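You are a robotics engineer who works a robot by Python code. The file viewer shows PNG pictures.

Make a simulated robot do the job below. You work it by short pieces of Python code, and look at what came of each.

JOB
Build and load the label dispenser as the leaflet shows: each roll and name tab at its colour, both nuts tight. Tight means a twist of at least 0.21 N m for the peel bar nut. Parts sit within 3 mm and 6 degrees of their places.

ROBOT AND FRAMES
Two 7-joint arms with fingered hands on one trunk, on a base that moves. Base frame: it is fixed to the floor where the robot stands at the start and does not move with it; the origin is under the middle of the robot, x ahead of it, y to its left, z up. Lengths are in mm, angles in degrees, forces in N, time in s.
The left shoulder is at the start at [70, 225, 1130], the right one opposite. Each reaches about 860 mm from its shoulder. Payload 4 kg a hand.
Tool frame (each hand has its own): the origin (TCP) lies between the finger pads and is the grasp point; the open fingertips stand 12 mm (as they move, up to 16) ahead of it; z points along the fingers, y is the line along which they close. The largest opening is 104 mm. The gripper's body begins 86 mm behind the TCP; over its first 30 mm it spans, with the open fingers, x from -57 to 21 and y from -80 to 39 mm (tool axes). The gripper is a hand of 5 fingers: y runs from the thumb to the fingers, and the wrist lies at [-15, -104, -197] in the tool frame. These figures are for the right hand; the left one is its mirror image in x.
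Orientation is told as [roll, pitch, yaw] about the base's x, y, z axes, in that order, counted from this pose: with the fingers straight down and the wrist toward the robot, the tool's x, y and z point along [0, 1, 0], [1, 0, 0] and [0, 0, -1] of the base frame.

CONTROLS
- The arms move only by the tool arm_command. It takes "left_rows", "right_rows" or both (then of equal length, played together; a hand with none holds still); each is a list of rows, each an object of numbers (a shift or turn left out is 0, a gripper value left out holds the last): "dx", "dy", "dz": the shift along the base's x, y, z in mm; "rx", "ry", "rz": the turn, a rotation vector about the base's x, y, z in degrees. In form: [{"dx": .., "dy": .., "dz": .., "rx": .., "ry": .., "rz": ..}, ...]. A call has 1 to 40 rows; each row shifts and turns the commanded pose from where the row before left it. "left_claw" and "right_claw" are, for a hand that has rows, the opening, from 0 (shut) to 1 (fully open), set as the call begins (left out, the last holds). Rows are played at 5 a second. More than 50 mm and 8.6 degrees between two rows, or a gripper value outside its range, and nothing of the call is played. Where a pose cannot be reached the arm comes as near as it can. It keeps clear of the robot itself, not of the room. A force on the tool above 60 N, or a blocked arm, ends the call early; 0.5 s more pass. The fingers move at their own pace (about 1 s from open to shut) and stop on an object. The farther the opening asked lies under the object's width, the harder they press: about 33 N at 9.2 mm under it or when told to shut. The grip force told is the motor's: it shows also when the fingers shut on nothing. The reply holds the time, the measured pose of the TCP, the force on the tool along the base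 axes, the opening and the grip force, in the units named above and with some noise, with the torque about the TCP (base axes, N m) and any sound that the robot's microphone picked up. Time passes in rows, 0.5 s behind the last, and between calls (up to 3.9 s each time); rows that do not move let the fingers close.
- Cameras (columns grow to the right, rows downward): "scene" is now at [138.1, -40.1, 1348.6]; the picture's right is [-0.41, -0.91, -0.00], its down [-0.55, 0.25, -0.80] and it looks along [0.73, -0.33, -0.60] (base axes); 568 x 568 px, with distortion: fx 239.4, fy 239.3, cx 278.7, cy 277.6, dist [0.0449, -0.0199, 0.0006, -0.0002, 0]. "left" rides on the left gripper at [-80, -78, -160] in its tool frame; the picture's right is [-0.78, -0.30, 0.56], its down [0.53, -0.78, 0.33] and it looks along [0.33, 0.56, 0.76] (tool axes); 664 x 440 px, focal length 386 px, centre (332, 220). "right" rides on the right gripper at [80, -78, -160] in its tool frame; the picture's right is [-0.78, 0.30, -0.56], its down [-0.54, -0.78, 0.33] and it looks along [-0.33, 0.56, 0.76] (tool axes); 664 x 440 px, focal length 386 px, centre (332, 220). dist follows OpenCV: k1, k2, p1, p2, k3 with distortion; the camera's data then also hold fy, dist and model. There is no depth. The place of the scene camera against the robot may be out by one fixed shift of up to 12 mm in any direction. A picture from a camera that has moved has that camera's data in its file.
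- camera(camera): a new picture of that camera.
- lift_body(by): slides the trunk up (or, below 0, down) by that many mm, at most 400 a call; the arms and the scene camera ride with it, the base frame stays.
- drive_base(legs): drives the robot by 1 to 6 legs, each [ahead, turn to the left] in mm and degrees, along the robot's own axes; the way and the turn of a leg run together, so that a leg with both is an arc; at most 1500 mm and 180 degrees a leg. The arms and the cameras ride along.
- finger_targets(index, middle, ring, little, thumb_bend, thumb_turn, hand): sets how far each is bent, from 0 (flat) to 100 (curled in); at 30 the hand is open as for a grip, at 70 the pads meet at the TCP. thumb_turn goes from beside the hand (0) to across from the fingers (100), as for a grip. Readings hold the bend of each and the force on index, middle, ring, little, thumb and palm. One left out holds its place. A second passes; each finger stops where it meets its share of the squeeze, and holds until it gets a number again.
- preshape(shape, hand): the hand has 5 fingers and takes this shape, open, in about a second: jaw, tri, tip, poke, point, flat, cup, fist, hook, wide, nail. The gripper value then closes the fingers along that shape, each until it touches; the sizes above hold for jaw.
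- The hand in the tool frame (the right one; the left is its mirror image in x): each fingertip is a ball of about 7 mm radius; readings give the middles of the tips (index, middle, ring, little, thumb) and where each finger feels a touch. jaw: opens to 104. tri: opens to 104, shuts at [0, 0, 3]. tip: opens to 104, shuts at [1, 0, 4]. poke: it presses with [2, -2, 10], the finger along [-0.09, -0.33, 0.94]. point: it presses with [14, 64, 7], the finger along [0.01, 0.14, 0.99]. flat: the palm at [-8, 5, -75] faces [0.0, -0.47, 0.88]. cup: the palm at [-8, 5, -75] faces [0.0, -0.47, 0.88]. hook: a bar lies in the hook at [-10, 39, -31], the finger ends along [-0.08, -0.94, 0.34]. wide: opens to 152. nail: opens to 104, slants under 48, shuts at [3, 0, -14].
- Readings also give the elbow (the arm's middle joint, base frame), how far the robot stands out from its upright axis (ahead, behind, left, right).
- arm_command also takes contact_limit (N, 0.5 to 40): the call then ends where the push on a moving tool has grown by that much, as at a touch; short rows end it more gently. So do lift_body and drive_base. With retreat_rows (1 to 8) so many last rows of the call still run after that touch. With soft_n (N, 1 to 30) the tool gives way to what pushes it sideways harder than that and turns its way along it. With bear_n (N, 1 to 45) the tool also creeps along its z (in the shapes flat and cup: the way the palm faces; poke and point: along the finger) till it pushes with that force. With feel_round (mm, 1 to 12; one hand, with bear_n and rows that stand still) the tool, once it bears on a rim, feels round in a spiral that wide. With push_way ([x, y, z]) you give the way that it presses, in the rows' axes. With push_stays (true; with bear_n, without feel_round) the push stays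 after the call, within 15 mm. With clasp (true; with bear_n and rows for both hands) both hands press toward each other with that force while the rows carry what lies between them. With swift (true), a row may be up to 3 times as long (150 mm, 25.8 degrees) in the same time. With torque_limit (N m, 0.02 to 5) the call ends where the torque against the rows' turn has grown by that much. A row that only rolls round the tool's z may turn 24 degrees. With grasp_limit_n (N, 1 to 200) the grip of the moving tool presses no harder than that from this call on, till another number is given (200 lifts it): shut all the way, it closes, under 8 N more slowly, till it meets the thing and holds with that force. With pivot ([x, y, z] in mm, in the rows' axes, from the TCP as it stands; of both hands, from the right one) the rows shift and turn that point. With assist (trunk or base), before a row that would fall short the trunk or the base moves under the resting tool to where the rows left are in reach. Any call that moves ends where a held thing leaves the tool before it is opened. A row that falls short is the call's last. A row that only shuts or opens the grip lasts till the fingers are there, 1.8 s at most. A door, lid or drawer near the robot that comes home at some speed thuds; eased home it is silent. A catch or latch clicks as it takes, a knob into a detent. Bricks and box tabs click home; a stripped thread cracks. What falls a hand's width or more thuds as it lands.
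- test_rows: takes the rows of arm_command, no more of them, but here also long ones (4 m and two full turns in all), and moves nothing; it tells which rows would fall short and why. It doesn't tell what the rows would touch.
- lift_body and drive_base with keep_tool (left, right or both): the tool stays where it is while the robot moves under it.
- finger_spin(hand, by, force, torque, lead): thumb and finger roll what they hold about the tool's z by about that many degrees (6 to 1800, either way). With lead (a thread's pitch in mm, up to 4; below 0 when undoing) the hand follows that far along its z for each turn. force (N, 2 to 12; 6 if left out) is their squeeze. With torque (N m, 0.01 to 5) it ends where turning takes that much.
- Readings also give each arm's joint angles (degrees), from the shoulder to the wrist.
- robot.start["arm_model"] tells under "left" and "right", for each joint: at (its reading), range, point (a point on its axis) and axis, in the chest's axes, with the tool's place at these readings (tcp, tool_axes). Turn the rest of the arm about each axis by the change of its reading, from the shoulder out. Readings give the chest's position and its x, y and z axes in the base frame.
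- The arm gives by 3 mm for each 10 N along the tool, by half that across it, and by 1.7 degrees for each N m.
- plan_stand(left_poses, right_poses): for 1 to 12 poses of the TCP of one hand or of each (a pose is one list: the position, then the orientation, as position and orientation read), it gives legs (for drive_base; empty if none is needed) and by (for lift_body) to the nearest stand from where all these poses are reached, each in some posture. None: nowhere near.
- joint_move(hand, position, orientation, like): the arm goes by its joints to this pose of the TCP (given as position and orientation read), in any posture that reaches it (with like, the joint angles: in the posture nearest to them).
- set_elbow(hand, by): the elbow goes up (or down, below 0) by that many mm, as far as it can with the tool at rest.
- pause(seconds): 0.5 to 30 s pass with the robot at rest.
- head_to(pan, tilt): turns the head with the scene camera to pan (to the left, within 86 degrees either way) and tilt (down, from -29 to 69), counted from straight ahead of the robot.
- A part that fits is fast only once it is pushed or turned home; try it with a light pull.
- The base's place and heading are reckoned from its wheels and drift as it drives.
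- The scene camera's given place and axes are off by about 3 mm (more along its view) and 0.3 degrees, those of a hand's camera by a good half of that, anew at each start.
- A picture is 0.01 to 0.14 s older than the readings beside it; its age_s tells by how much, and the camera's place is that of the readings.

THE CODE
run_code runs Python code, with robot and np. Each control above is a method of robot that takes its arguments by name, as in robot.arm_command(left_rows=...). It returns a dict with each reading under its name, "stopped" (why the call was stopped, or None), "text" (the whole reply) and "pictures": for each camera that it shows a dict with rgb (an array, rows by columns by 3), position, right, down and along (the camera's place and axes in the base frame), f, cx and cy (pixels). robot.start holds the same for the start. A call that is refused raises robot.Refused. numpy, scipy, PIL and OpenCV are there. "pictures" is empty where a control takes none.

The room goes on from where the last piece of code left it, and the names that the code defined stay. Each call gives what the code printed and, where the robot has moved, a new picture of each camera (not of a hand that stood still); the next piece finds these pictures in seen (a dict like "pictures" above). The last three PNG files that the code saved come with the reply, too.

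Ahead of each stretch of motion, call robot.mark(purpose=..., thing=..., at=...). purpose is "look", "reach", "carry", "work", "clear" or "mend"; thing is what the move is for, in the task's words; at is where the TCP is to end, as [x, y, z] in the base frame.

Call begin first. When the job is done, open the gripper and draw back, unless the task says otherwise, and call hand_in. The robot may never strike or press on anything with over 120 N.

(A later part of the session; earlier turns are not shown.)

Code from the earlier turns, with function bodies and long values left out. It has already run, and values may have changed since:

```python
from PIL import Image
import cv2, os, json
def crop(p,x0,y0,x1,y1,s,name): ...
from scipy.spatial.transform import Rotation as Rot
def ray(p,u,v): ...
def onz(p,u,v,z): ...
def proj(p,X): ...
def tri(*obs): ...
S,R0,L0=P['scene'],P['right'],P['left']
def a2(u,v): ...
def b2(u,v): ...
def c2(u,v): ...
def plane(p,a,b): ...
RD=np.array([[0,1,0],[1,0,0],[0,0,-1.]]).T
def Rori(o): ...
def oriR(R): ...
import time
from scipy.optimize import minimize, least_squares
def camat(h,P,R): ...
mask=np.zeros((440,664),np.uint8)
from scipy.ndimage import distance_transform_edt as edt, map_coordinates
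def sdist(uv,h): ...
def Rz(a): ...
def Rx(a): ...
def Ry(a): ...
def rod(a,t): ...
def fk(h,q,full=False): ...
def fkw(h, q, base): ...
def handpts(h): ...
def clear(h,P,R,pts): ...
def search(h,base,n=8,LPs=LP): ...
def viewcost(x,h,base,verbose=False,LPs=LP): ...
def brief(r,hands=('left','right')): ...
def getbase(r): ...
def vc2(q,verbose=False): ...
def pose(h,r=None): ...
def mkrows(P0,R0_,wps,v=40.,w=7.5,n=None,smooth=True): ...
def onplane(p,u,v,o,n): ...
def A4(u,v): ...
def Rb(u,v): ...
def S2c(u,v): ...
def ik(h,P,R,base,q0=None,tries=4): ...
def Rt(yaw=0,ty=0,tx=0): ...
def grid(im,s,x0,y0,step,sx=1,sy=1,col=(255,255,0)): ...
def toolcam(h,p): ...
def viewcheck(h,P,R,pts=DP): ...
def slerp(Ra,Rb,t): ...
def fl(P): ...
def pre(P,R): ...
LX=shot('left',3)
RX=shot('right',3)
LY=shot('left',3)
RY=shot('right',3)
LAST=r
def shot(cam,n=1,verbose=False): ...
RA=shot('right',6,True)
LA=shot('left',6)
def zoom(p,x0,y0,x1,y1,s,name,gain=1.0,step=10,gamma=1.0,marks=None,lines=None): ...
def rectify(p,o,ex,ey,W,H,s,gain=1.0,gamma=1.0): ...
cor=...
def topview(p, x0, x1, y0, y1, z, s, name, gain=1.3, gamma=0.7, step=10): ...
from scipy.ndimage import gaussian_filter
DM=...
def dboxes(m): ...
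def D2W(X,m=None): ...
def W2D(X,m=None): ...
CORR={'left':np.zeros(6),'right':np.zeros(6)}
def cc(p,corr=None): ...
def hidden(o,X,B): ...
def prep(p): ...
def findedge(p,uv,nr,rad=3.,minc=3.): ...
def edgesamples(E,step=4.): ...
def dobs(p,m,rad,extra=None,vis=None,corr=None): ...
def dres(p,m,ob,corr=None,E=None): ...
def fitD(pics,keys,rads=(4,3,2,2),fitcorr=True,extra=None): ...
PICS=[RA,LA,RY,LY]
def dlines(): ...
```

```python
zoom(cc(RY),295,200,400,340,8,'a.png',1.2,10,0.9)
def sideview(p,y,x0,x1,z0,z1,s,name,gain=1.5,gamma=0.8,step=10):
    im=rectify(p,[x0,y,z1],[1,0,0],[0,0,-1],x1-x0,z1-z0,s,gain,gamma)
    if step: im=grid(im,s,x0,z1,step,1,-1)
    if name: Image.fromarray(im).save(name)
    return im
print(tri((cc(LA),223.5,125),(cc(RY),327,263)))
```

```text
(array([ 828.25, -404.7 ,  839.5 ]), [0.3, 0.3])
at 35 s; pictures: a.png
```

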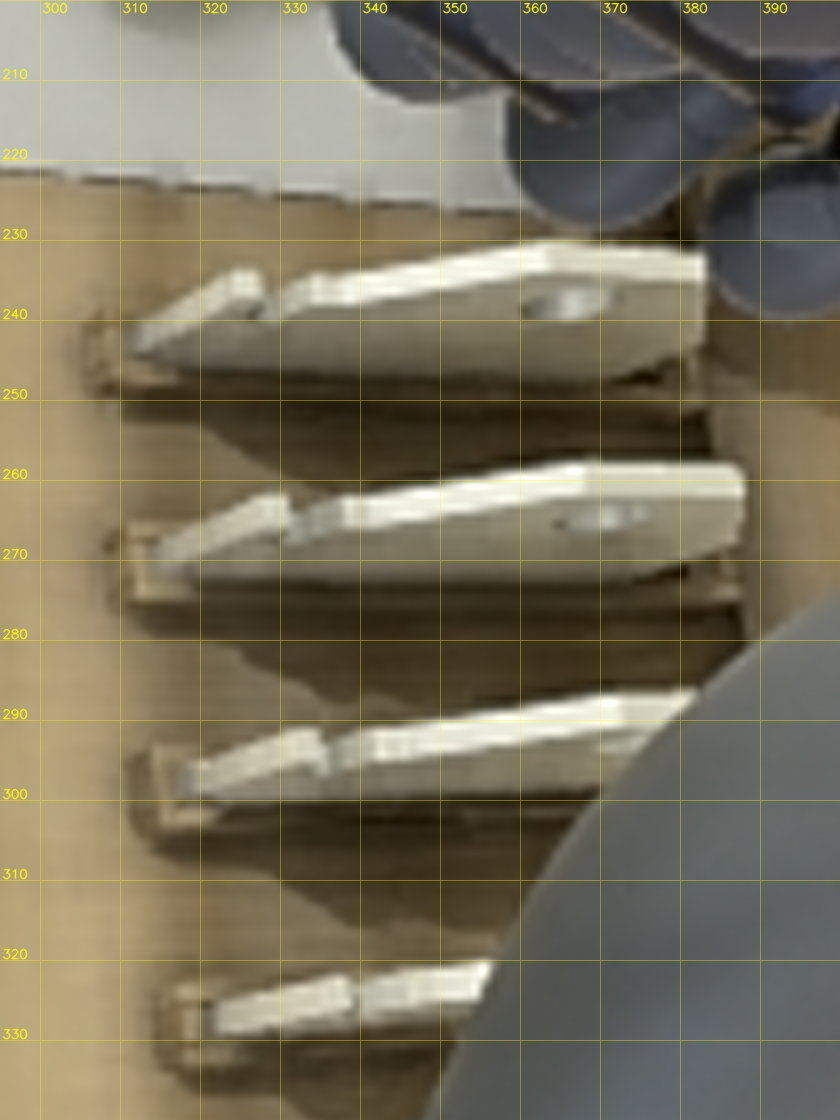

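```python
cLA,cRY,cLY,cRA=cc(LA),cc(RY),cc(LY),cc(RA)
print('d2 prong',tri((cLA,223.0,125),(cRY,329.3,263.6)))
print('d2 top front',tri((cLA,189.5,135.3),(cRY,368.3,259.7)))
print('d2 top back',tri((cLA,179.6,146.7),(cRY,387.7,260.2)))
print('d3 prong',tri((cLA,223.2,101),(cRY,333.5,292.8)))
print('d3 top front',tri((cLA,190.3,111.8),(cRY,372.8,288.7)))
for nm,uv in (('d1 top front',(363.3,232)),('d1 top back',(383,233.5))): print(nm,onz(cRY,*uv,878))
for nm,uv in (('d5 top front',(192.5,68)),('d4',(191.3,89.5)),('d3',(190.3,111.8)),('d2',(189.5,135.3))): print(nm,onz(cLA,*uv,878))
a=sideview(cLA,-402,800,970,780,900,6,None); b=sideview(cLY,-402,800,970,780,900,6,None)
Image.fromarray(np.vstack([a,b])).save('a.png')
print('stand base corner',tri((cRY,936-664,219),(cLY,353,191)), onz(cRA,322,180,795))
zoom(cRA,300,0,560,200,4,'b.png',1.0,20,1.0)
```

```text
d2 prong (array([ 831.46, -406.01,  839.45]), [0.6, 0.6])
d2 top front (array([ 884.54, -405.41,  868.19]), [0.7, 0.7])
d2 top back (array([ 924.22, -404.98,  867.8 ]), [1.2, 1.2])
d3 prong (array([ 832.63, -450.43,  839.61]), [1.0, 1.0])
d3 top front (array([ 885.37, -449.82,  868.32]), [0.3, 0.3])
d1 top front [ 874.92 -364.21  878.  ]
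d1 top back [ 915.15 -363.5   878.  ]
d5 top front [ 861.42 -515.3   878.  ]
d4 [ 861.49 -473.14  878.  ]
d3 [ 860.64 -430.95  878.  ]
d2 [ 858.85 -388.25  878.  ]
stand base corner (array([ 767.19, -321.96,  787.6 ]), [0.1, 0.1]) [ 761.16 -327.48  795.  ]
at 35 s; pictures: a.png, b.png
```

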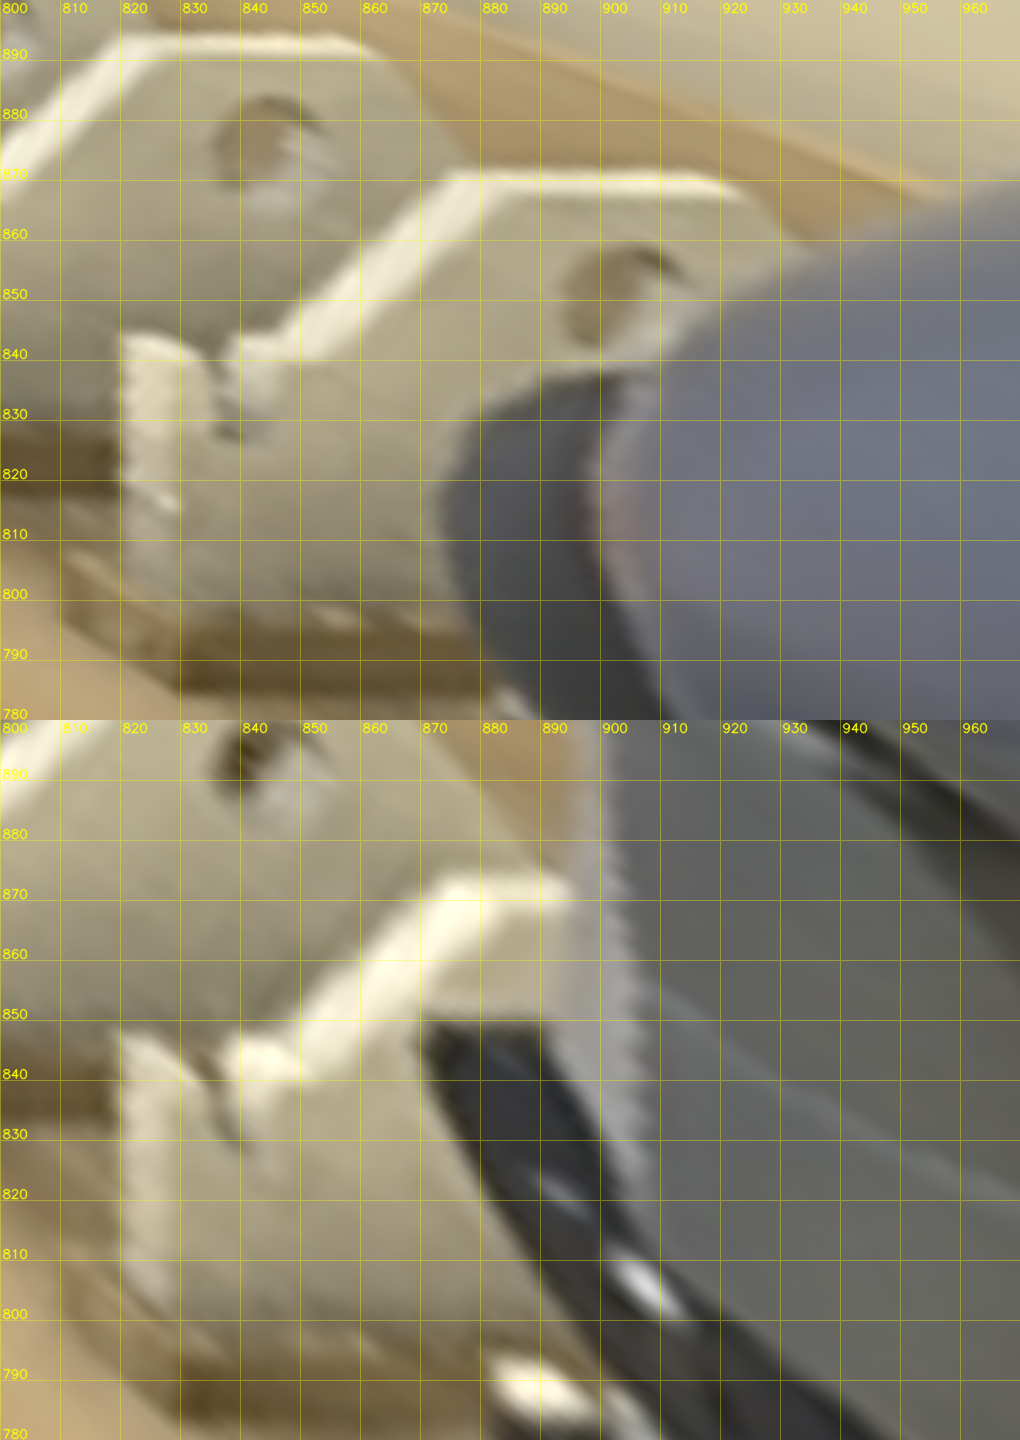

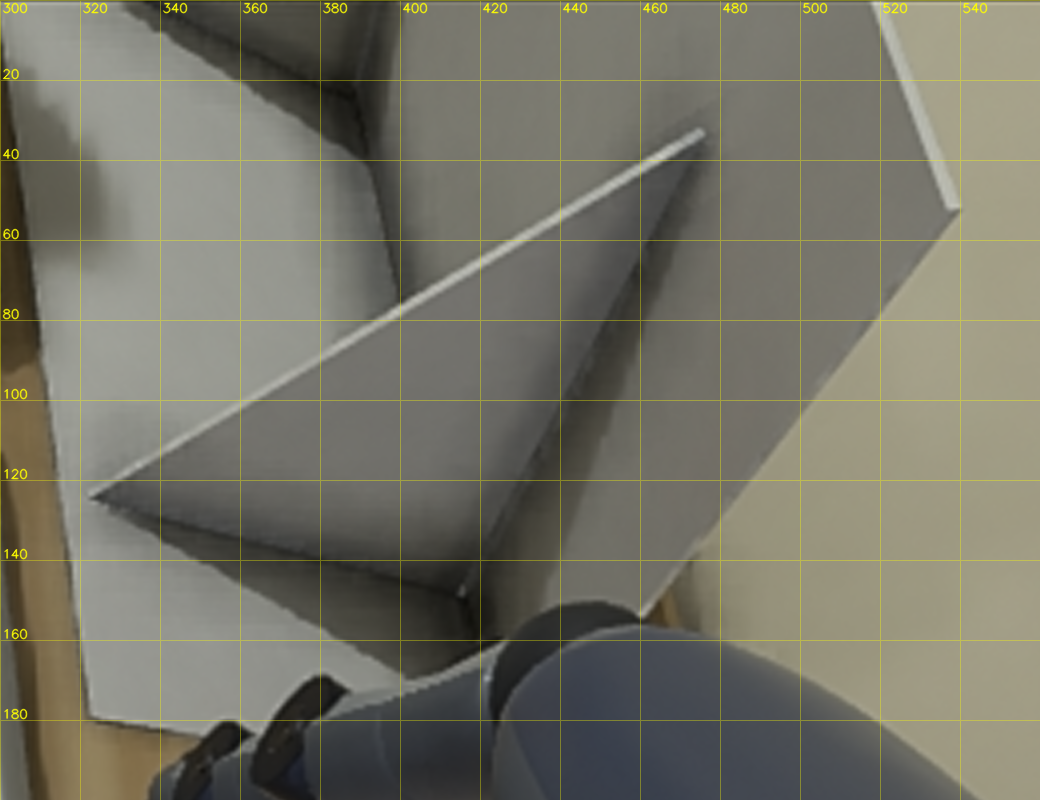

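```python
MS={'left':[],'right':[]}
def camA(p):
    A=np.array([p['right'],p['down'],p['along']]).T; u,_,vt=np.linalg.svd(A); return u@vt
def addms(h,r,p):
    P,R=pose(h,r); MS[h].append((R.T@(p['position']-P),R.T@camA(p)))
addms('right',robot.start,R0); addms('left',robot.start,L0); addms('right',LAST,RA); addms('left',LAST,LA)
def mount(h):
    ts=[t for t,_ in MS[h]]; Rs=[R for _,R in MS[h]]
    o='left' if h=='right' else 'right'; Mx=np.diag([-1,1,1.])
    ts+=[Mx@t for t,_ in MS[o]]; Rs+=[Mx@R@Mx for _,R in MS[o]]
    nom=np.array([80 if h=='right' else -80,-78,-160.])
    t=(np.sum(ts,0)+8*nom)/(len(ts)+8)
    return t,Rot.from_matrix(np.array(Rs)).mean().as_matrix()
MT={h:mount(h) for h in MS}
def tcp(p):
    t,Rm=MT[p['cam']]; R=camA(p)@Rm.T; return p['position']-R@t,R
def now(h): return tcp(shot(h,1))
HIST=[]
def go(h,wps,v=40.,w=7.5,claw=None,test=True,n=None,tail=0,quiet=False,start=None,**kw):
    global LAST
    P0,R0_=start or now(h)
    rows=mkrows(P0,R0_,wps,v,w,n)+[{}]*tail
    rows=[r_ if r_ else {'dx':0.0} for r_ in rows]
    if test:
        t=robot.test_rows(**{h+'_rows':rows})
        if not t['text'].startswith('every'): print(t['text']); raise RuntimeError('rows fall short')
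    a={h+'_rows':rows}; a.update(kw)
    if claw is not None: a[h+'_claw']=float(claw)
    r=robot.arm_command(**a); LAST=r; HIST.append(r)
    if not quiet:
        brief(r,[h]); P,R=now(h); print('  true',P,oriR(R),'err',P-np.array(wps[-1][0]) if wps else '')
        for k in r:
            if 'sound' in k or 'touch' in k or 'heard' in k: print('  ',k,r[k])
    return r
def mark(purpose,thing,at): robot.mark(purpose=purpose,thing=thing,at=fl(at))
print(MT)
YB=0.8
Rdiv=Rz(YB)@Ry(-40)@Rz(90)@RD
d5=np.array([906.1,-539.,788.])
G5=d5+Rz(YB)@np.array([-33,0,54.])
pre5=G5-Rdiv[:,2]*70
mark('reach','divider',G5)
r=go('right',[(pre5,Rdiv)],v=40,w=7,claw=0.21)
RB=shot('right',3); addms('right',r,RB); print(r['text'])
```

```text
{'left': (array([ -79.66,  -77.78, -159.91]), array([[-0.78,  0.53,  0.33],
       [-0.3 , -0.78,  0.56],
       [ 0.56,  0.33,  0.76]])), 'right': (array([  79.66,  -77.78, -159.91]), array([[-0.78, -0.53, -0.33],
       [ 0.3 , -0.78,  0.56],
       [-0.56,  0.33,  0.76]]))}
t=37.5 stopped=None base=[111.3, -342.1, 9.4] chest=[112.9, -344.5, 1199.5]
 right: P=[828.9, -537.4, 897.7] o=[-40.0, -0.1, 90.8] F=[0.2, 0.5, 0.2] M=[-0.05, 0.03, 0.0] w=21.2 gf=0.0 ff=[0.0, 0.1, 0.1, 0.0, 0.0, 0.0] q=[41.4, 44.6, -34.1, 77.7, 82.0, -51.9, -89.6]
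  true [ 827.46 -539.41  896.92] [-40.14  -0.16  90.74] err [-0.65  0.68  1.3 ]
time_s: 37.5
left_position: [509.6, -88.8, 941.6]
left_orientation: [15.0, 0.2, -70.9]
left_ft_force: [0.5, 0.0, -0.7]
left_moment: [-0.03, -0.05, 0.04]
left_grip_width: 103.7
left_grip_force: 0.1
left_shape: jaw
left_bend: [30.0, 30.0, 30.0, 30.0, 30.0, 97.0]
left_finger forces: [0.0, 0.0, 0.0, 0.0, 0.0, 0.1]
left_fingertips: [[-6.6, 58.1, 3.3], [10.9, 59.2, 4.0], [28.4, 60.0, -0.4], [42.7, 56.8, -19.7], [-0.4, -58.9, 2.4]]
left_joint angles: [83.3, 71.4, -95.1, 127.4, 85.2, -43.1, -30.1]
left_elbow: [219.2, 210.3, 1181.3]
right_position: [828.9, -537.4, 897.7]
right_orientation: [-40.0, -0.1, 90.8]
right_ft_force: [0.2, 0.5, 0.2]
right_moment: [-0.05, 0.03, 0.0]
right_grip_width: 21.2
right_grip_force: 0.0
right_shape: jaw
right_bend: [62.0, 62.0, 61.0, 62.0, 62.0, 100.0]
right_finger forces: [0.0, 0.1, 0.1, 0.0, 0.0, 0.0]
right_fingertips: [[5.4, 18.7, 3.9], [-11.2, 17.7, 3.6], [-26.8, 19.1, 0.0], [-42.3, 20.3, -12.0], [-0.3, -19.5, 3.4]]
right_joint angles: [41.4, 44.6, -34.1, 77.7, 82.0, -51.9, -89.6]
right_elbow: [420.6, -751.0, 1028.5]
right joints allow a turn about the tool's z of: [100.0, -180.0]
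trunk travel left (down, up): [-694.0, 246.0]
robot x, y, heading: [111.3, -342.1, 9.4]
stands out: [714.0, 270.0, 599.0, 526.0]
chest position: [112.9, -344.5, 1199.5]
chest axes: [[0.9876, 0.1567, -0.0003], [-0.1567, 0.9876, 0.0], [0.0003, 0.0, 1.0]]
head pan, tilt: [-14.0, 55.0]
at 37 s; pictures: scene, right
```

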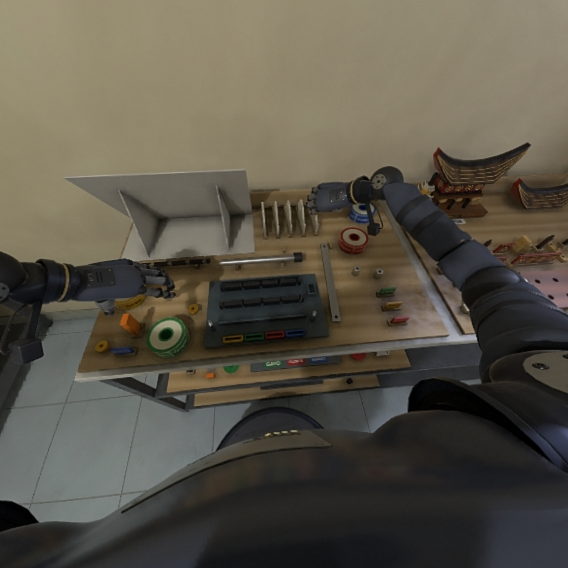

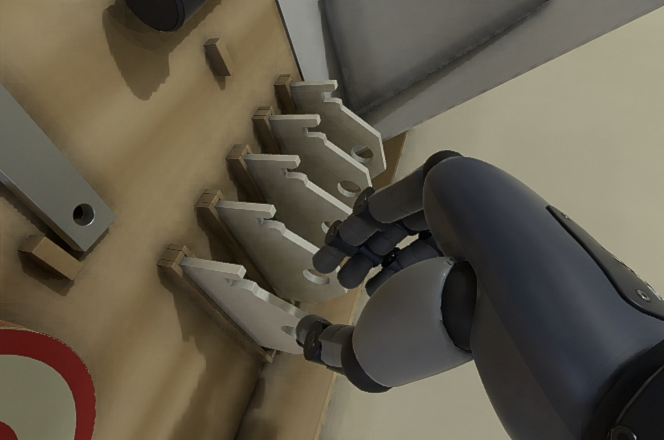

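```python
def polymask(pl,h='right'):
    m=np.zeros((440,664),np.uint8); pl=np.array(pl)
    if h=='left': pl=np.c_[664-pl[:,0],pl[:,1]]
    cv2.fillPoly(m,[pl.astype(np.int32)],1); return m
NARROW=[(313,262),(335,222),(360,190),(380,186),(425,160),(445,150),(480,158),(555,203),(664,283),(664,440),(520,440),(472,352),(430,370),(385,392),(355,385),(335,368),(305,360),(295,330),(310,313),(355,322),(368,293),(345,290)]
def setmask(p,pl=None,more=()):
    m=(mask if p['cam']=='left' else mask[:,::-1]).copy() if pl is None else polymask(pl,p['cam'])
    for q in more: cv2.fillPoly(m,[np.array(q,np.int32)],1)
    f=1-m; f[0,:]=0;f[-1,:]=0;f[:,0]=0;f[:,-1]=0
    p['sd']=edt(f); return p
def freeuv(p,uv,mg=4):
    if 'sd' not in p: setmask(p)
    return map_coordinates(p['sd'],[uv[:,1]-.5,uv[:,0]-.5],order=1,cval=0)>mg
DV=dict(xf=-75.5,n0=-68.5,n1=-59.5,zs=52.,zn=38.,xs=-52.,xt0=-20.,xt1=20.,zt=80.,xb=51.,zb=50.,hz=60.5,hr=10.,t=6.)
def divpoly(s): return np.array([(s['xf'],0),(s['xf'],s['zs']),(s['n0'],s['zs']),(s['n0'],s['zn']),(s['n1'],s['zn']),(s['n1'],s['zs']),(s['xs'],s['zs']),(s['xt0'],s['zt']),(s['xt1'],s['zt']),(s['xb'],s['zb']),(s['xb'],0)])
def divedges(s):
    pl=divpoly(s); E=[]
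    for y in (-s['t']/2,s['t']/2):
        for i in range(len(pl)): a,b=pl[i],pl[(i+1)%len(pl)]; E.append(((a[0],y,a[1]),(b[0],y,b[1])))
        an=np.linspace(0,2*np.pi,13); c=np.c_[s['hr']*1.02*np.cos(an),np.full(13,y),s['hz']+s['hr']*1.02*np.sin(an)]
        for i in range(12): E.append((c[i],c[i+1]))
    for i in (1,2,5): E.append(((pl[i][0],-s['t']/2,pl[i][1]),(pl[i][0],s['t']/2,pl[i][1])))
    return np.array(E,float)
def inpoly(pl,X):
    x,z=X[:,0],X[:,1]; ins=np.zeros(len(X),bool)
    for i in range(len(pl)):
        a,b=pl[i],pl[(i+1)%len(pl)]
        if a[1]!=b[1]: ins^=((a[1]>z)!=(b[1]>z))&(x<(b[0]-a[0])*(z-a[1])/(b[1]-a[1])+a[0])
    return ins
def divhides(o,X,T,s=None):
    s=s or DV; P,R=T; o=(o-P)@R; X=(X-P)@R; d=o-X; hid=np.zeros(len(X),bool); pl=divpoly(s)
    for y in np.linspace(-s['t']/2+.5,s['t']/2-.5,5):
        t=(y-X[:,1])/d[:,1]; Q=(X+t[:,None]*d)[:,[0,2]]
        hid|=(t>0)&(t<1)&inpoly(pl,Q)&(np.hypot(Q[:,0],Q[:,1]-s['hz'])>s['hr']*1.03)
    return hid
def T6(v): return np.array(v[:3],float),Rot.from_euler('xyz',v[3:],degrees=True).as_matrix()
def eobs(p,E,T,rad,hide=None,step=4.,minc=6.,mg=4):
    idx,tt=edgesamples(E,step); X=E[idx,0]+(E[idx,1]-E[idx,0])*tt[:,None]; P,R=T
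    c=cc(p); Xw=X@R.T+P; uv=proj(c,Xw)
    ok=freeuv(p,uv,mg)&((Xw-c['position'])@c['along']>50)
    if hide is not None: ok&=~hide(c['position'],Xw,X)
    d=E[idx,1]-E[idx,0]; d/=np.linalg.norm(d,axis=1)[:,None]
    tg=proj(c,(X+d)@R.T+P)-uv; tg/=np.linalg.norm(tg,axis=1)[:,None]; nr=np.stack([-tg[:,1],tg[:,0]],1)
    idx,tt,uv,nr=idx[ok],tt[ok],uv[ok],nr[ok]
    if len(idx)==0: return idx,tt,uv,nr
    off,ok=findedge(p,uv,nr,rad,minc)
    return idx[ok],tt[ok],(uv+nr*off[:,None])[ok],nr[ok]
def eres(c,E,T,ob):
    idx,tt,uv,nr=ob
    if len(idx)==0: return np.zeros(0)
    X=E[idx,0]+(E[idx,1]-E[idx,0])*tt[:,None]
    return ((np.atleast_2d(proj(c,X@T[1].T+T[0]))-uv)*nr).sum(1)
def rob(o,s=0.5): return np.sign(o)*np.sqrt(s*s*np.log1p((o/s)**2))
DIV=[np.array([903.7+0.6*(i-1),-405.5-44.5*(i-1),788,0,0,0.8]) for i in range(5)]
def divlines(T,s=None): return list(divedges(s or DV)@T[1].T+T[0])
setmask(RB,NARROW)
L=sum([divlines(T6(v)) for v in DIV],[])
zoom(cc(RB),140,60,420,390,3.4,'a.png',1.3,0,0.8,lines=L)
```

```text
at 37 s; pictures: a.png
```

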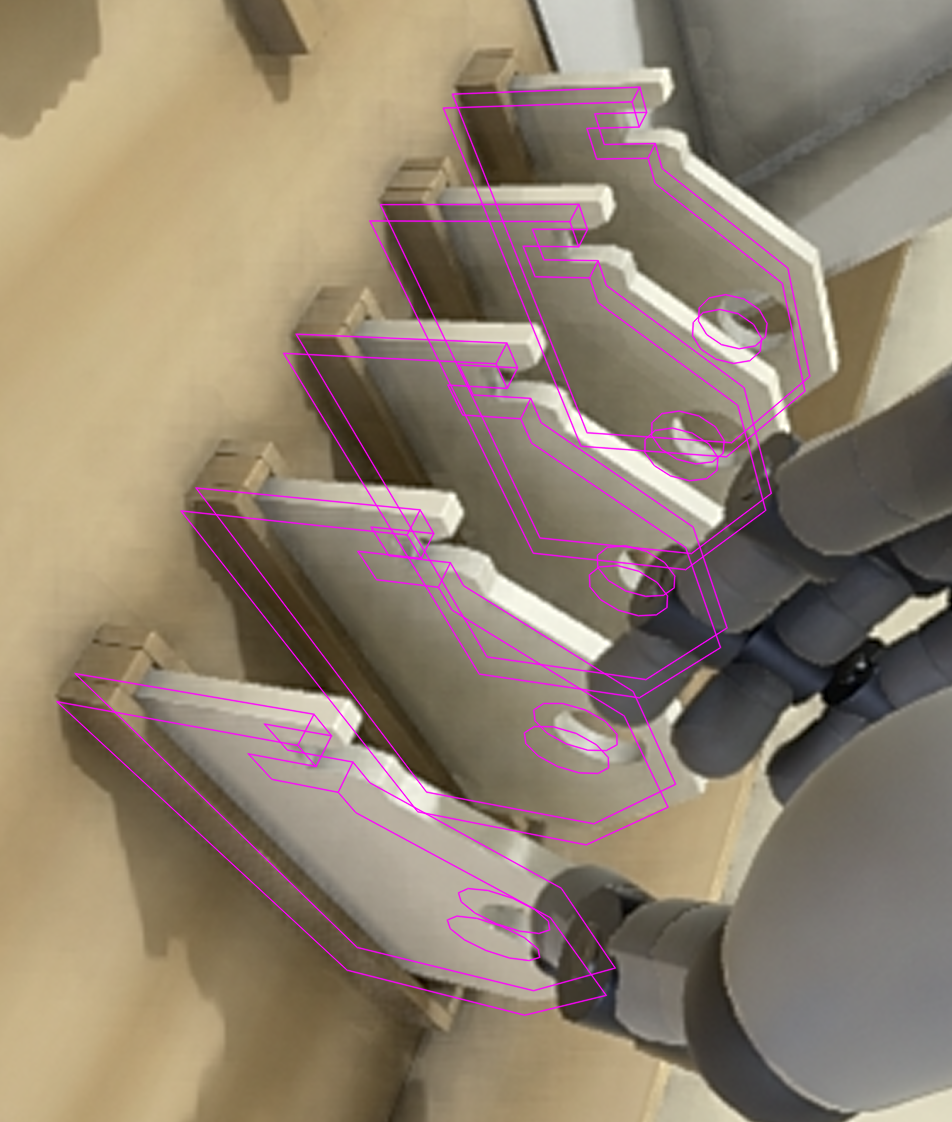

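```python
def zb(u,v): return (140+u/3.4,60+v/3.4)
print('raw d2 prong',tri((RB,*zb(607,203)),(LA,223.0,125),(RY,329.3,263.6)))
print('raw d3 prong',tri((RB,*zb(538,343)),(LA,223.2,101),(RY,333.5,292.8)))
print('cor d2 prong',tri((cc(RB),*zb(607,203)),(cLA,223.0,125),(cRY,329.3,263.6)))
print('raw d1 top front',tri((RB,*zb(815,252)),(RY,363.3,232)))
print('raw d1 top back',tri((RB,*zb(836,366)),(RY,383,233.5)))
for c in (RB,RY,LA): print(c['position'])
```

```text
raw d2 prong (array([ 826.61, -403.75,  846.36]), [0.7, 0.7, 0.6])
raw d3 prong (array([ 827.58, -447.48,  846.44]), [0.5, 0.8, 0.8])
cor d2 prong (array([ 828.45, -404.39,  843.69]), [3.3, 3.0, 2.5])
raw d1 top front (array([ 874.82, -360.67,  876.93]), [0.7, 0.7])
raw d1 top back (array([ 915.11, -359.97,  876.92]), [0.7, 0.7])
[ 664.5 -619.5  967.6]
[ 505.3 -531.6 1309.7]
[ 373.9  -55.2 1076.4]
at 37 s; pictures: none, as the robot has not moved
```

```python
LB=shot('left',3); print(LA['position'],LB['position'],LA['along']*100,LB['along']*100,LA['right']*100,LB['right']*100)
g1=cv2.cvtColor(LA['rgb'].astype(np.float32),cv2.COLOR_RGB2GRAY)[200:400,400:640]; g2=cv2.cvtColor(LB['rgb'].astype(np.float32),cv2.COLOR_RGB2GRAY)[200:400,400:640]
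print(cv2.phaseCorrelate(g1,g2))
for f in sorted(os.listdir('pics')):
    if f.endswith('left.json'): print(f,open('pics/'+f).read()[:230].replace('\n',''))
zoom(LB,150,0,330,180,5,'a.png',1.5,0,0.8)
```

```text
5, -0.761], "f": 386.3, "cx": 332.0, "cy": 220.0, "age_s": 0.106}
003_left.json {"position": [546.4, -85.2, 1283.9], "right": [-0.2958, -0.776, -0.5572], "down": [-0.7769, 0.5348, -0.3324], "along": [0.5559, 0.3345, -0.761], "f": 386.3, "cx": 332.0, "cy": 220.0, "age_s": 0.088}
005_left.json {"position": [546.4, -85.2, 1283.9], "right": [-0.2958, -0.776, -0.5571], "down": [-0.7769, 0.5347, -0.3324], "along": [0.5558, 0.3345, -0.7611], "f": 386.3, "cx": 332.0, "cy": 220.0, "age_s": 0.095}
009_left.json {"position": [467.1, -767.9, 1503.7], "right": [-0.7341, -0.3877, -0.5575], "down": [-0.2308, 0.9145, -0.332], "along": [0.6386, -0.115, -0.7609], "f": 386.3, "cx": 332.0, "cy": 220.0, "age_s": 0.103}
011_left.json {"position": [467.1, -767.9, 1503.7], "right": [-0.7341, -0.3877, -0.5575], "down": [-0.2308, 0.9145, -0.332], "along": [0.6386, -0.115, -0.7609], "f": 386.3, "cx": 332.0, "cy": 220.0, "age_s": 0.103}
013_left.json {"position": [948.9, -317.8, 1252.5], "right": [0.1802, -0.8022, -0.5692], "down": [-0.9392, -0.3123, 0.1428], "along": [-0.2923, 0.5088, -0.8097], "f": 386.3, "cx": 332.0, "cy": 220.0, "age_s": 0.079}
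014_left.json {"position": [948.9, -317.8, 1252.5], "right": [0.1802, -0.8022, -0.5692], "down": [-0.9392, -0.3123, 0.1428], "along": [-0.2923, 0.5088, -0.8097], "f": 386.3, "cx": 332.0, "cy": 220.0, "age_s": 0.079}
015_left.json {"position": [948.9, -317.8, 1252.5], "right": [0.1802, -0.8022, -0.5692], "down": [-0.9392, -0.3123, 0.1428], "along": [-0.2923, 0.5088, -0.8097], "f": 386.3, "cx": 332.0, "cy": 220.0, "age_s": 0.079}
016_left.json {"position": [948.9, -317.8, 1252.5], "right": [0.1802, -0.8022, -0.5692], "down": [-0.9392, -0.3123, 0.1428], "along": [-0.2923, 0.5088, -0.8097], "f": 386.3, "cx": 332.0, "cy": 220.0, "age_s": 0.079}
017_left.json {"position": [948.9, -317.8, 1252.5], "right": [0.1802, -0.8022, -0.5692], "down": [-0.9392, -0.3123, 0.1428], "along": [-0.2923, 0.5088, -0.8097], "f": 386.3, "cx": 332.0, "cy": 220.0, "age_s": 0.079}
018_left.json {"position": [948.9, -317.8, 1252.5], "right": [0.1802, -0.8022, -0.5692], "down": [-0.9392, -0.3123, 0.1428], "along": [-0.2923, 0.5088, -0.8097], "f": 386.3, "cx": 332.0, "cy": 220.0, "age_s": 0.079}
019_left.json {"position": [948.9, -317.8, 1252.5], "right": [0.1802, -0.8022, -0.5692], "down": [-0.9392, -0.3123, 0.1428], "along": [-0.2923, 0.5088, -0.8097], "f": 386.3, "cx": 332.0, "cy": 220.0, "age_s": 0.079}
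022_left.json {"position": [943.2, -116.6, 1254.2], "right": [0.182, -0.8033, -0.5669], "down": [-0.9395, -0.3123, 0.1409], "along": [-0.2902, 0.507, -0.8116], "f": 386.3, "cx": 332.0, "cy": 220.0, "age_s": 0.101}
023_left.json {"position": [943.2, -116.6, 1254.2], "right": [0.182, -0.8033, -0.5669], "down": [-0.9395, -0.3123, 0.1409], "along": [-0.2902, 0.507, -0.8116], "f": 386.3, "cx": 332.0, "cy": 220.0, "age_s": 0.101}
024_left.json {"position": [943.2, -116.6, 1254.2], "right": [0.182, -0.8033, -0.5669], "down": [-0.9395, -0.3123, 0.1409], "along": [-0.2902, 0.507, -0.8116], "f": 386.3, "cx": 332.0, "cy": 220.0, "age_s": 0.101}
025_left.json {"position": [943.2, -116.6, 1254.2], "right": [0.182, -0.8033, -0.5669], "down": [-0.9395, -0.3123, 0.1409], "along": [-0.2902, 0.507, -0.8116], "f": 386.3, "cx": 332.0, "cy": 220.0, "age_s": 0.101}
026_left.json {"position": [943.2, -116.6, 1254.2], "right": [0.182, -0.8033, -0.5669], "down": [-0.9395, -0.3123, 0.1409], "along": [-0.2902, 0.507, -0.8116], "f": 386.3, "cx": 332.0, "cy": 220.0, "age_s": 0.101}
027_left.json {"position": [943.2, -116.6, 1254.2], "right": [0.182, -0.8033, -0.5669], "down": [-0.9395, -0.3123, 0.1409], "along": [-0.2902, 0.507, -0.8116], "f": 386.3, "cx": 332.0, "cy": 220.0, "age_s": 0.101}
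028_left.json {"position": [943.2, -116.6, 1254.2], "right": [0.182, -0.8033, -0.5669], "down": [-0.9395, -0.3123, 0.1409], "along": [-0.2902, 0.507, -0.8116], "f": 386.3, "cx": 332.0, "cy": 220.0, "age_s": 0.101}
039_left.json {"position": [943.2, -116.6, 1254.2], "right": [0.182, -0.8033, -0.5669], "down": [-0.9395, -0.3123, 0.1409], "along": [-0.2902, 0.507, -0.8116], "f": 386.3, "cx": 332.0, "cy": 220.0, "age_s": 0.101}
042_left.json {"position": [501.7, -358.4, 1227.8], "right": [-0.3636, 0.5689, -0.7376], "down": [0.9181, 0.3529, -0.1803], "along": [0.1578, -0.7428, -0.6507], "f": 386.3, "cx": 332.0, "cy": 220.0, "age_s": 0.101}
043_left.json {"position": [501.7, -358.4, 1227.8], "right": [-0.3636, 0.5689, -0.7376], "down": [0.9181, 0.3529, -0.1803], "along": [0.1578, -0.7428, -0.6507], "f": 386.3, "cx": 332.0, "cy": 220.0, "age_s": 0.101}
044_left.json {"position": [501.7, -358.4, 1227.8], "right": [-0.3636, 0.5689, -0.7376], "down": [0.9181, 0.3529, -0.1803], "along": [0.1578, -0.7428, -0.6507], "f": 386.3, "cx": 332.0, "cy": 220.0, "age_s": 0.101}
045_left.json {"position": [501.7, -358.4, 1227.8], "right": [-0.3636, 0.5689, -0.7376], "down": [0.9181, 0.3529, -0.1803], "along": [0.1578, -0.7428, -0.6507], "f": 386.3, "cx": 332.0, "cy": 220.0, "age_s": 0.101}
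050_left.json {"position": [373.9, -55.6, 1227.1], "right": [-0.6701, 0.0825, -0.7377], "down": [0.3127, 0.9327, -0.1796], "along": [0.6733, -0.351, -0.6508], "f": 386.3, "cx": 332.0, "cy": 220.0, "age_s": 0.109}
051_left.json {"position": [373.9, -55.6, 1227.1], "right": [-0.6701, 0.0825, -0.7377], "down": [0.3127, 0.9327, -0.1796], "along": [0.6733, -0.351, -0.6508], "f": 386.3, "cx": 332.0, "cy": 220.0, "age_s": 0.109}
052_left.json {"position": [373.9, -55.6, 1227.1], "right": [-0.6701, 0.0825, -0.7377], "down": [0.3127, 0.9327, -0.1796], "along": [0.6733, -0.351, -0.6508], "f": 386.3, "cx": 332.0, "cy": 220.0, "age_s": 0.109}
058_left.json {"position": [373.9, -55.2, 1076.4], "right": [-0.6715, 0.0827, -0.7364], "down": [0.3127, 0.9325, -0.1804], "along": [0.6719, -0.3514, -0.6521], "f": 386.3, "cx": 332.0, "cy": 220.0, "age_s": 0.108}
065_left.json {"position": [373.9, -55.2, 1076.4], "right": [-0.6715, 0.0827, -0.7364], "down": [0.3127, 0.9325, -0.1804], "along": [0.6719, -0.3514, -0.6521], "f": 386.3, "cx": 332.0, "cy": 220.0, "age_s": 0.108}
066_left.json {"position": [373.9, -55.2, 1076.4], "right": [-0.6715, 0.0827, -0.7364], "down": [0.3127, 0.9325, -0.1804], "along": [0.6719, -0.3514, -0.6521], "f": 386.3, "cx": 332.0, "cy": 220.0, "age_s": 0.108}
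067_left.json {"position": [373.9, -55.2, 1076.4], "right": [-0.6715, 0.0827, -0.7364], "down": [0.3127, 0.9325, -0.1804], "along": [0.6719, -0.3514, -0.6521], "f": 386.3, "cx": 332.0, "cy": 220.0, "age_s": 0.108}
068_left.json {"position": [373.9, -55.2, 1076.4], "right": [-0.6715, 0.0827, -0.7364], "down": [0.3127, 0.9325, -0.1804], "along": [0.6719, -0.3514, -0.6521], "f": 386.3, "cx": 332.0, "cy": 220.0, "age_s": 0.108}
069_left.json {"position": [373.9, -55.2, 1076.4], "right": [-0.6715, 0.0827, -0.7364], "down": [0.3127, 0.9325, -0.1804], "along": [0.6719, -0.3514, -0.6521], "f": 386.3, "cx": 332.0, "cy": 220.0, "age_s": 0.108}
070_left.json {"position": [373.9, -55.2, 1076.4], "right": [-0.6715, 0.0827, -0.7364], "down": [0.3127, 0.9325, -0.1804], "along": [0.6719, -0.3514, -0.6521], "f": 386.3, "cx": 332.0, "cy": 220.0, "age_s": 0.108}
080_left.json {"position": [374.1, -55.2, 1076.3], "right": [-0.6716, 0.0826, -0.7363], "down": [0.3126, 0.9326, -0.1804], "along": [0.6719, -0.3513, -0.6521], "f": 386.3, "cx": 332.0, "cy": 220.0, "age_s": 0.111}
081_left.json {"position": [374.1, -55.2, 1076.3], "right": [-0.6716, 0.0826, -0.7363], "down": [0.3126, 0.9326, -0.1804], "along": [0.6719, -0.3513, -0.6521], "f": 386.3, "cx": 332.0, "cy": 220.0, "age_s": 0.111}
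082_left.json {"position": [374.1, -55.2, 1076.3], "right": [-0.6716, 0.0826, -0.7363], "down": [0.3126, 0.9326, -0.1804], "along": [0.6719, -0.3513, -0.6521], "f": 386.3, "cx": 332.0, "cy": 220.0, "age_s": 0.111}
083_left.json {"position": [374.1, -55.2, 1076.3], "right": [-0.6716, 0.0826, -0.7363], "down": [0.3126, 0.9326, -0.1804], "along": [0.6719, -0.3513, -0.6521], "f": 386.3, "cx": 332.0, "cy": 220.0, "age_s": 0.111}
at 37 s; pictures: a.png
```

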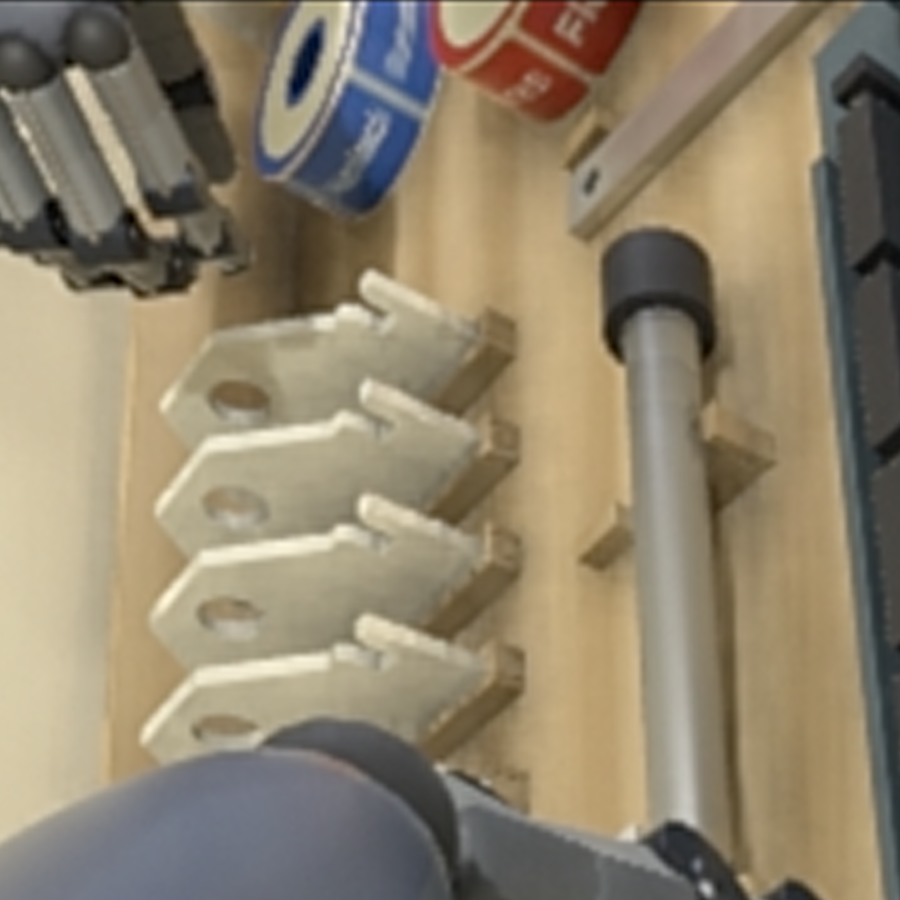

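```python
CORR={'left':np.zeros(6),'right':np.zeros(6)}
def cc(p,corr=None,slack=None):
    h=p['cam']; c=(CORR[h] if corr is None else corr)+(p.get('slack',0) if slack is None else slack)
    A=p.get('A')
    if A is None: A=p['A']=camA(p)
    A2=A@Rot.from_rotvec(c[3:],degrees=True).as_matrix()
    q=dict(p); q.update(position=p['position']+A@c[:3],right=A2[:,0],down=A2[:,1],along=A2[:,2]); q.pop('A'); return q
DM.update(x=589.5,y=-338.8,z=804.)
DIV=[np.array([899.0+0.8*(i-1),-403.7-43.8*(i-1),795,0,0,1.0]) for i in range(5)]
def divobs(p,Ts,k,rad,holder=True):
    def hide(o,Xw,X):
        h=X[:,2]<(14 if holder else -1)
        for T in Ts: h=h|divhides(o,Xw,T)
        return h
    return eobs(p,divedges(DV),Ts[k],rad,hide,step=3.)
def joint(dp,vp,dkeys,vkeys,rads,w=1.0):
    global DIV
    allp=[]; 
    for p in dp+vp:
        if not any(p is q for q in allp): allp.append(p)
    for rad in rads:
        Ts=[T6(v) for v in DIV]
        ob1=[dobs(p,DM,rad,extra=p.get('extra'),vis=p.get('vis')) for p in dp]
        ob2=[[divobs(p,Ts,k,rad) for k in range(5)] for p in vp]
        n1,n2=len(dkeys),len(vkeys)
        x0=np.r_[[DM[k] for k in dkeys],[DV[k] for k in vkeys],np.ravel([v[[0,1,3,5]] for v in DIV]),DIV[0][2],CORR['left'],CORR['right'],np.ravel([p.get('slack',np.zeros(6)) for p in allp])]
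        def un(x):
            m=dict(DM); m.update(zip(dkeys,map(float,x[:n1]))); s=dict(DV); s.update(zip(vkeys,map(float,x[n1:n1+n2])))
            o=n1+n2; d=x[o:o+20].reshape(5,4); D=[np.array([a[0],a[1],x[o+20],a[2],0,a[3]]) for a in d]; o+=21
            return m,s,D,{'left':x[o:o+6],'right':x[o+6:o+12]},x[o+12:].reshape(-1,6)
        def res(x):
            m,s,D,C,SL=un(x); E=dboxes(m)[1]; Ev=divedges(s); out=[]
            cs={id(p):cc(p,C[p['cam']],sl) for p,sl in zip(allp,SL)}
            for p,ob in zip(dp,ob1): out.append(rob(eres(cs[id(p)],E,(np.array([m['x'],m['y'],m['z']]),Rz(m['yaw'])),ob)))
            Ts=[T6(v) for v in D]
            for p,obs in zip(vp,ob2):
                for T,ob in zip(Ts,obs): out.append(rob(eres(cs[id(p)],Ev,T,ob)))
            sg=np.array([1.5]*3+[0.17]*3)
            out+=[C[h]/sg*w for h in C]+[sl/(np.array([.2]*3+[.02]*3)*p.get('loose',1))*w for p,sl in zip(allp,SL)]+[(x[:n1+n2]-x0[:n1+n2])*0.1,np.array([v[3] for v in D])*0.5]
            return np.concatenate(out)
        r=least_squares(res,x0,max_nfev=12)
        m,s,D,C,SL=un(r.x); DM.update(m); DV.update(s); DIV=D; CORR.update(C)
        for p,sl in zip(allp,SL): p['slack']=sl.copy()
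    print('disp',[np.median(np.abs(dres(p,DM,ob))).round(2) for p,ob in zip(dp,ob1)])
    print('div',[np.median(np.abs(np.concatenate([eres(cc(p),divedges(DV),T6(v),ob) for v,ob in zip(DIV,obs)]))).round(2) for p,obs in zip(vp,ob2)])
    print({k:round(DM[k],2) for k in dkeys}); print({k:round(DV[k],2) for k in vkeys}); print(np.array(DIV)); print(CORR); print(np.array([p['slack'] for p in allp]))
RY['loose']=LY['loose']=5
t0=time.time()
joint([RA,LA,RY,LY],[RB,LA,RY,LY],['x','y','z','yaw','pitch'],[],(5,3),w=3)
joint([RA,LA,RY,LY],[RB,LA,RY,LY],list(DM),[k for k in DV if k not in('hz','xb','zb')],(3,2,1.5),w=1.5)
print(time.time()-t0)
L=sum([divlines(T6(v)) for v in DIV],[])
zoom(cc(RB),140,60,420,390,3.4,'a.png',1.3,0,0.8,lines=L)
```

```text
disp [np.float64(0.23), np.float64(0.16), np.float64(0.23), np.float64(0.15)]
div [np.float64(0.4), np.float64(1.3), np.float64(0.28), np.float64(1.02)]
{'x': 589.09, 'y': -337.92, 'z': 800.89, 'yaw': 0.92, 'pitch': 52.68}
{}
[[ 896.62 -360.53  793.38   -1.03    0.      1.46]
 [ 897.19 -404.68  793.38   -1.17    0.      1.59]
 [ 899.42 -445.54  793.38    0.57    0.      2.31]
 [ 900.99 -491.6   793.38   -0.36    0.      1.11]
 [ 902.92 -535.6   793.38    0.06    0.      0.98]]
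{'left': array([ 2.87,  2.07, -1.22,  0.01,  0.07,  0.08]), 'right': array([-0.25,  0.82, -2.8 ,  0.05, -0.13, -0.18])}
[[ 0.07 -0.03 -0.07  0.    0.    0.  ]
 [ 0.04  0.04 -0.01 -0.    0.    0.  ]
 [-0.06  0.12  0.07 -0.01  0.   -0.06]
 [ 0.26 -0.   -0.3   0.02 -0.01 -0.  ]
 [-0.07  0.04  0.01 -0.   -0.   -0.  ]]
disp [np.float64(0.19), np.float64(0.12), np.float64(0.16), np.float64(0.11)]
div [np.float64(0.19), np.float64(0.13), np.float64(0.15), np.float64(0.12)]
{'x': 586.76, 'y': -337.64, 'z': 806.02, 'yaw': 0.91, 'pitch': 52.03, 'gap': 6.71, 'rx': 28.05, 'rw': 12.05, 'rh': 22.57, 'endw': 6.55, 'f0': -80.11, 'f1': -74.57, 'b0': 50.5, 'b1': 55.73, 'rl': 114.04, 'rdh': 10.88, 'bx0': -134.8, 'bx1': 61.1, 'by0': -165.4, 'by1': 149.68, 'tx': -122.88, 'tw': 14.15, 'tl': 48.19, 'th': 9.6, 'tiw': 6.87, 'til': 40.9, 'sx': 0.83, 'sy': -140.99, 'sw': 37.03, 'sl': 23.17, 'sh': 13.21, 'siw': 29.14, 'sil': 15.02}
{'xf': -73.86, 'n0': -67.35, 'n1': -57.03, 'zs': 51.06, 'zn': 37.48, 'xs': -50.14, 'xt0': -19.53, 'xt1': 18.09, 'zt': 79.61, 'hr': 10.8, 't': 6.04}
[[ 893.67 -358.52  793.69   -0.34    0.      0.99]
 [ 894.89 -401.93  793.69    0.09    0.      0.93]
 [ 895.81 -446.17  793.69    0.03    0.      0.83]
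 [ 896.75 -490.4   793.69    0.03    0.      0.81]
 [ 897.78 -534.43  793.69    0.18    0.      0.99]]
{'left': array([ 1.78, -0.59,  0.88,  0.09,  0.07, -0.  ]), 'right': array([-1.27, -1.61, -1.85,  0.09, -0.19, -0.11])}
[[ 0.07 -0.07 -0.14  0.01  0.    0.  ]
 [-0.01 -0.02  0.01  0.   -0.    0.  ]
 [-0.97  0.66  1.27 -0.1   0.01 -0.02]
 [ 1.08  0.31  0.26 -0.04  0.06 -0.03]
 [-0.06  0.02  0.05 -0.   -0.01 -0.  ]]
38.85425519943237
at 37 s; pictures: a.png
```

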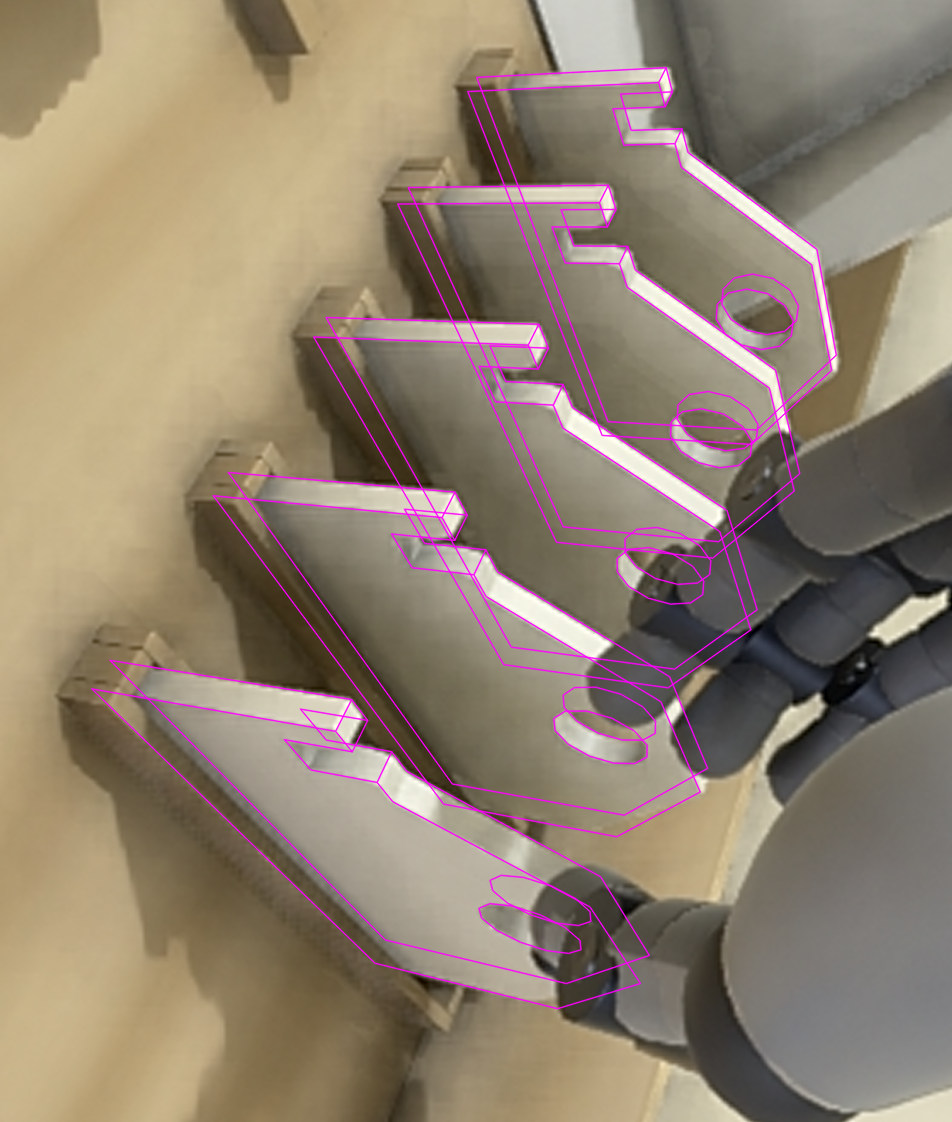

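```python
def divgrip(k):
    P,R=T6(DIV[k]); yaw=0.92
    return P+Rz(yaw)@np.array([-33,0,54.]), Rz(yaw)@Ry(-40)@Rz(90)@RD
G5,Rdiv=divgrip(4)
mark('reach','divider',G5)
r=go('right',[(G5-Rdiv[:,2]*35,Rdiv),(G5,Rdiv)],v=[18,12])
RC=shot('right',3); addms('right',r,RC); LC=shot('left',3)
P,R=tcp(RC); tips=np.array(r['right_fingertips'])@R.T+P
zoom(cc(RC),200,130,460,420,3.6,'a.png',1.3,0,0.8,lines=divlines(T6(DIV[4])),marks=tips)
zoom(cc(LC),150,0,290,130,7,'b.png',1.5,0,0.8,marks=tips)
```

```text
t=38.9 stopped=None base=[111.3, -342.1, 9.4] chest=[112.8, -344.4, 1199.5]
 right: P=[864.9, -535.0, 848.1] o=[-40.0, 0.3, 91.1] F=[-0.1, 0.1, 0.4] M=[-0.01, 0.01, 0.01] w=20.9 gf=0.1 ff=[0.1, 0.0, 0.0, 0.1, 0.1, 0.1] q=[45.0, 36.2, -34.6, 60.5, 84.2, -50.9, -102.7]
  true [ 865.16 -536.51  847.49] [-39.91   0.12  91.11] err [ 0.38 -1.54 -0.2 ]
at 39 s; pictures: scene, right, a.png, b.png
```

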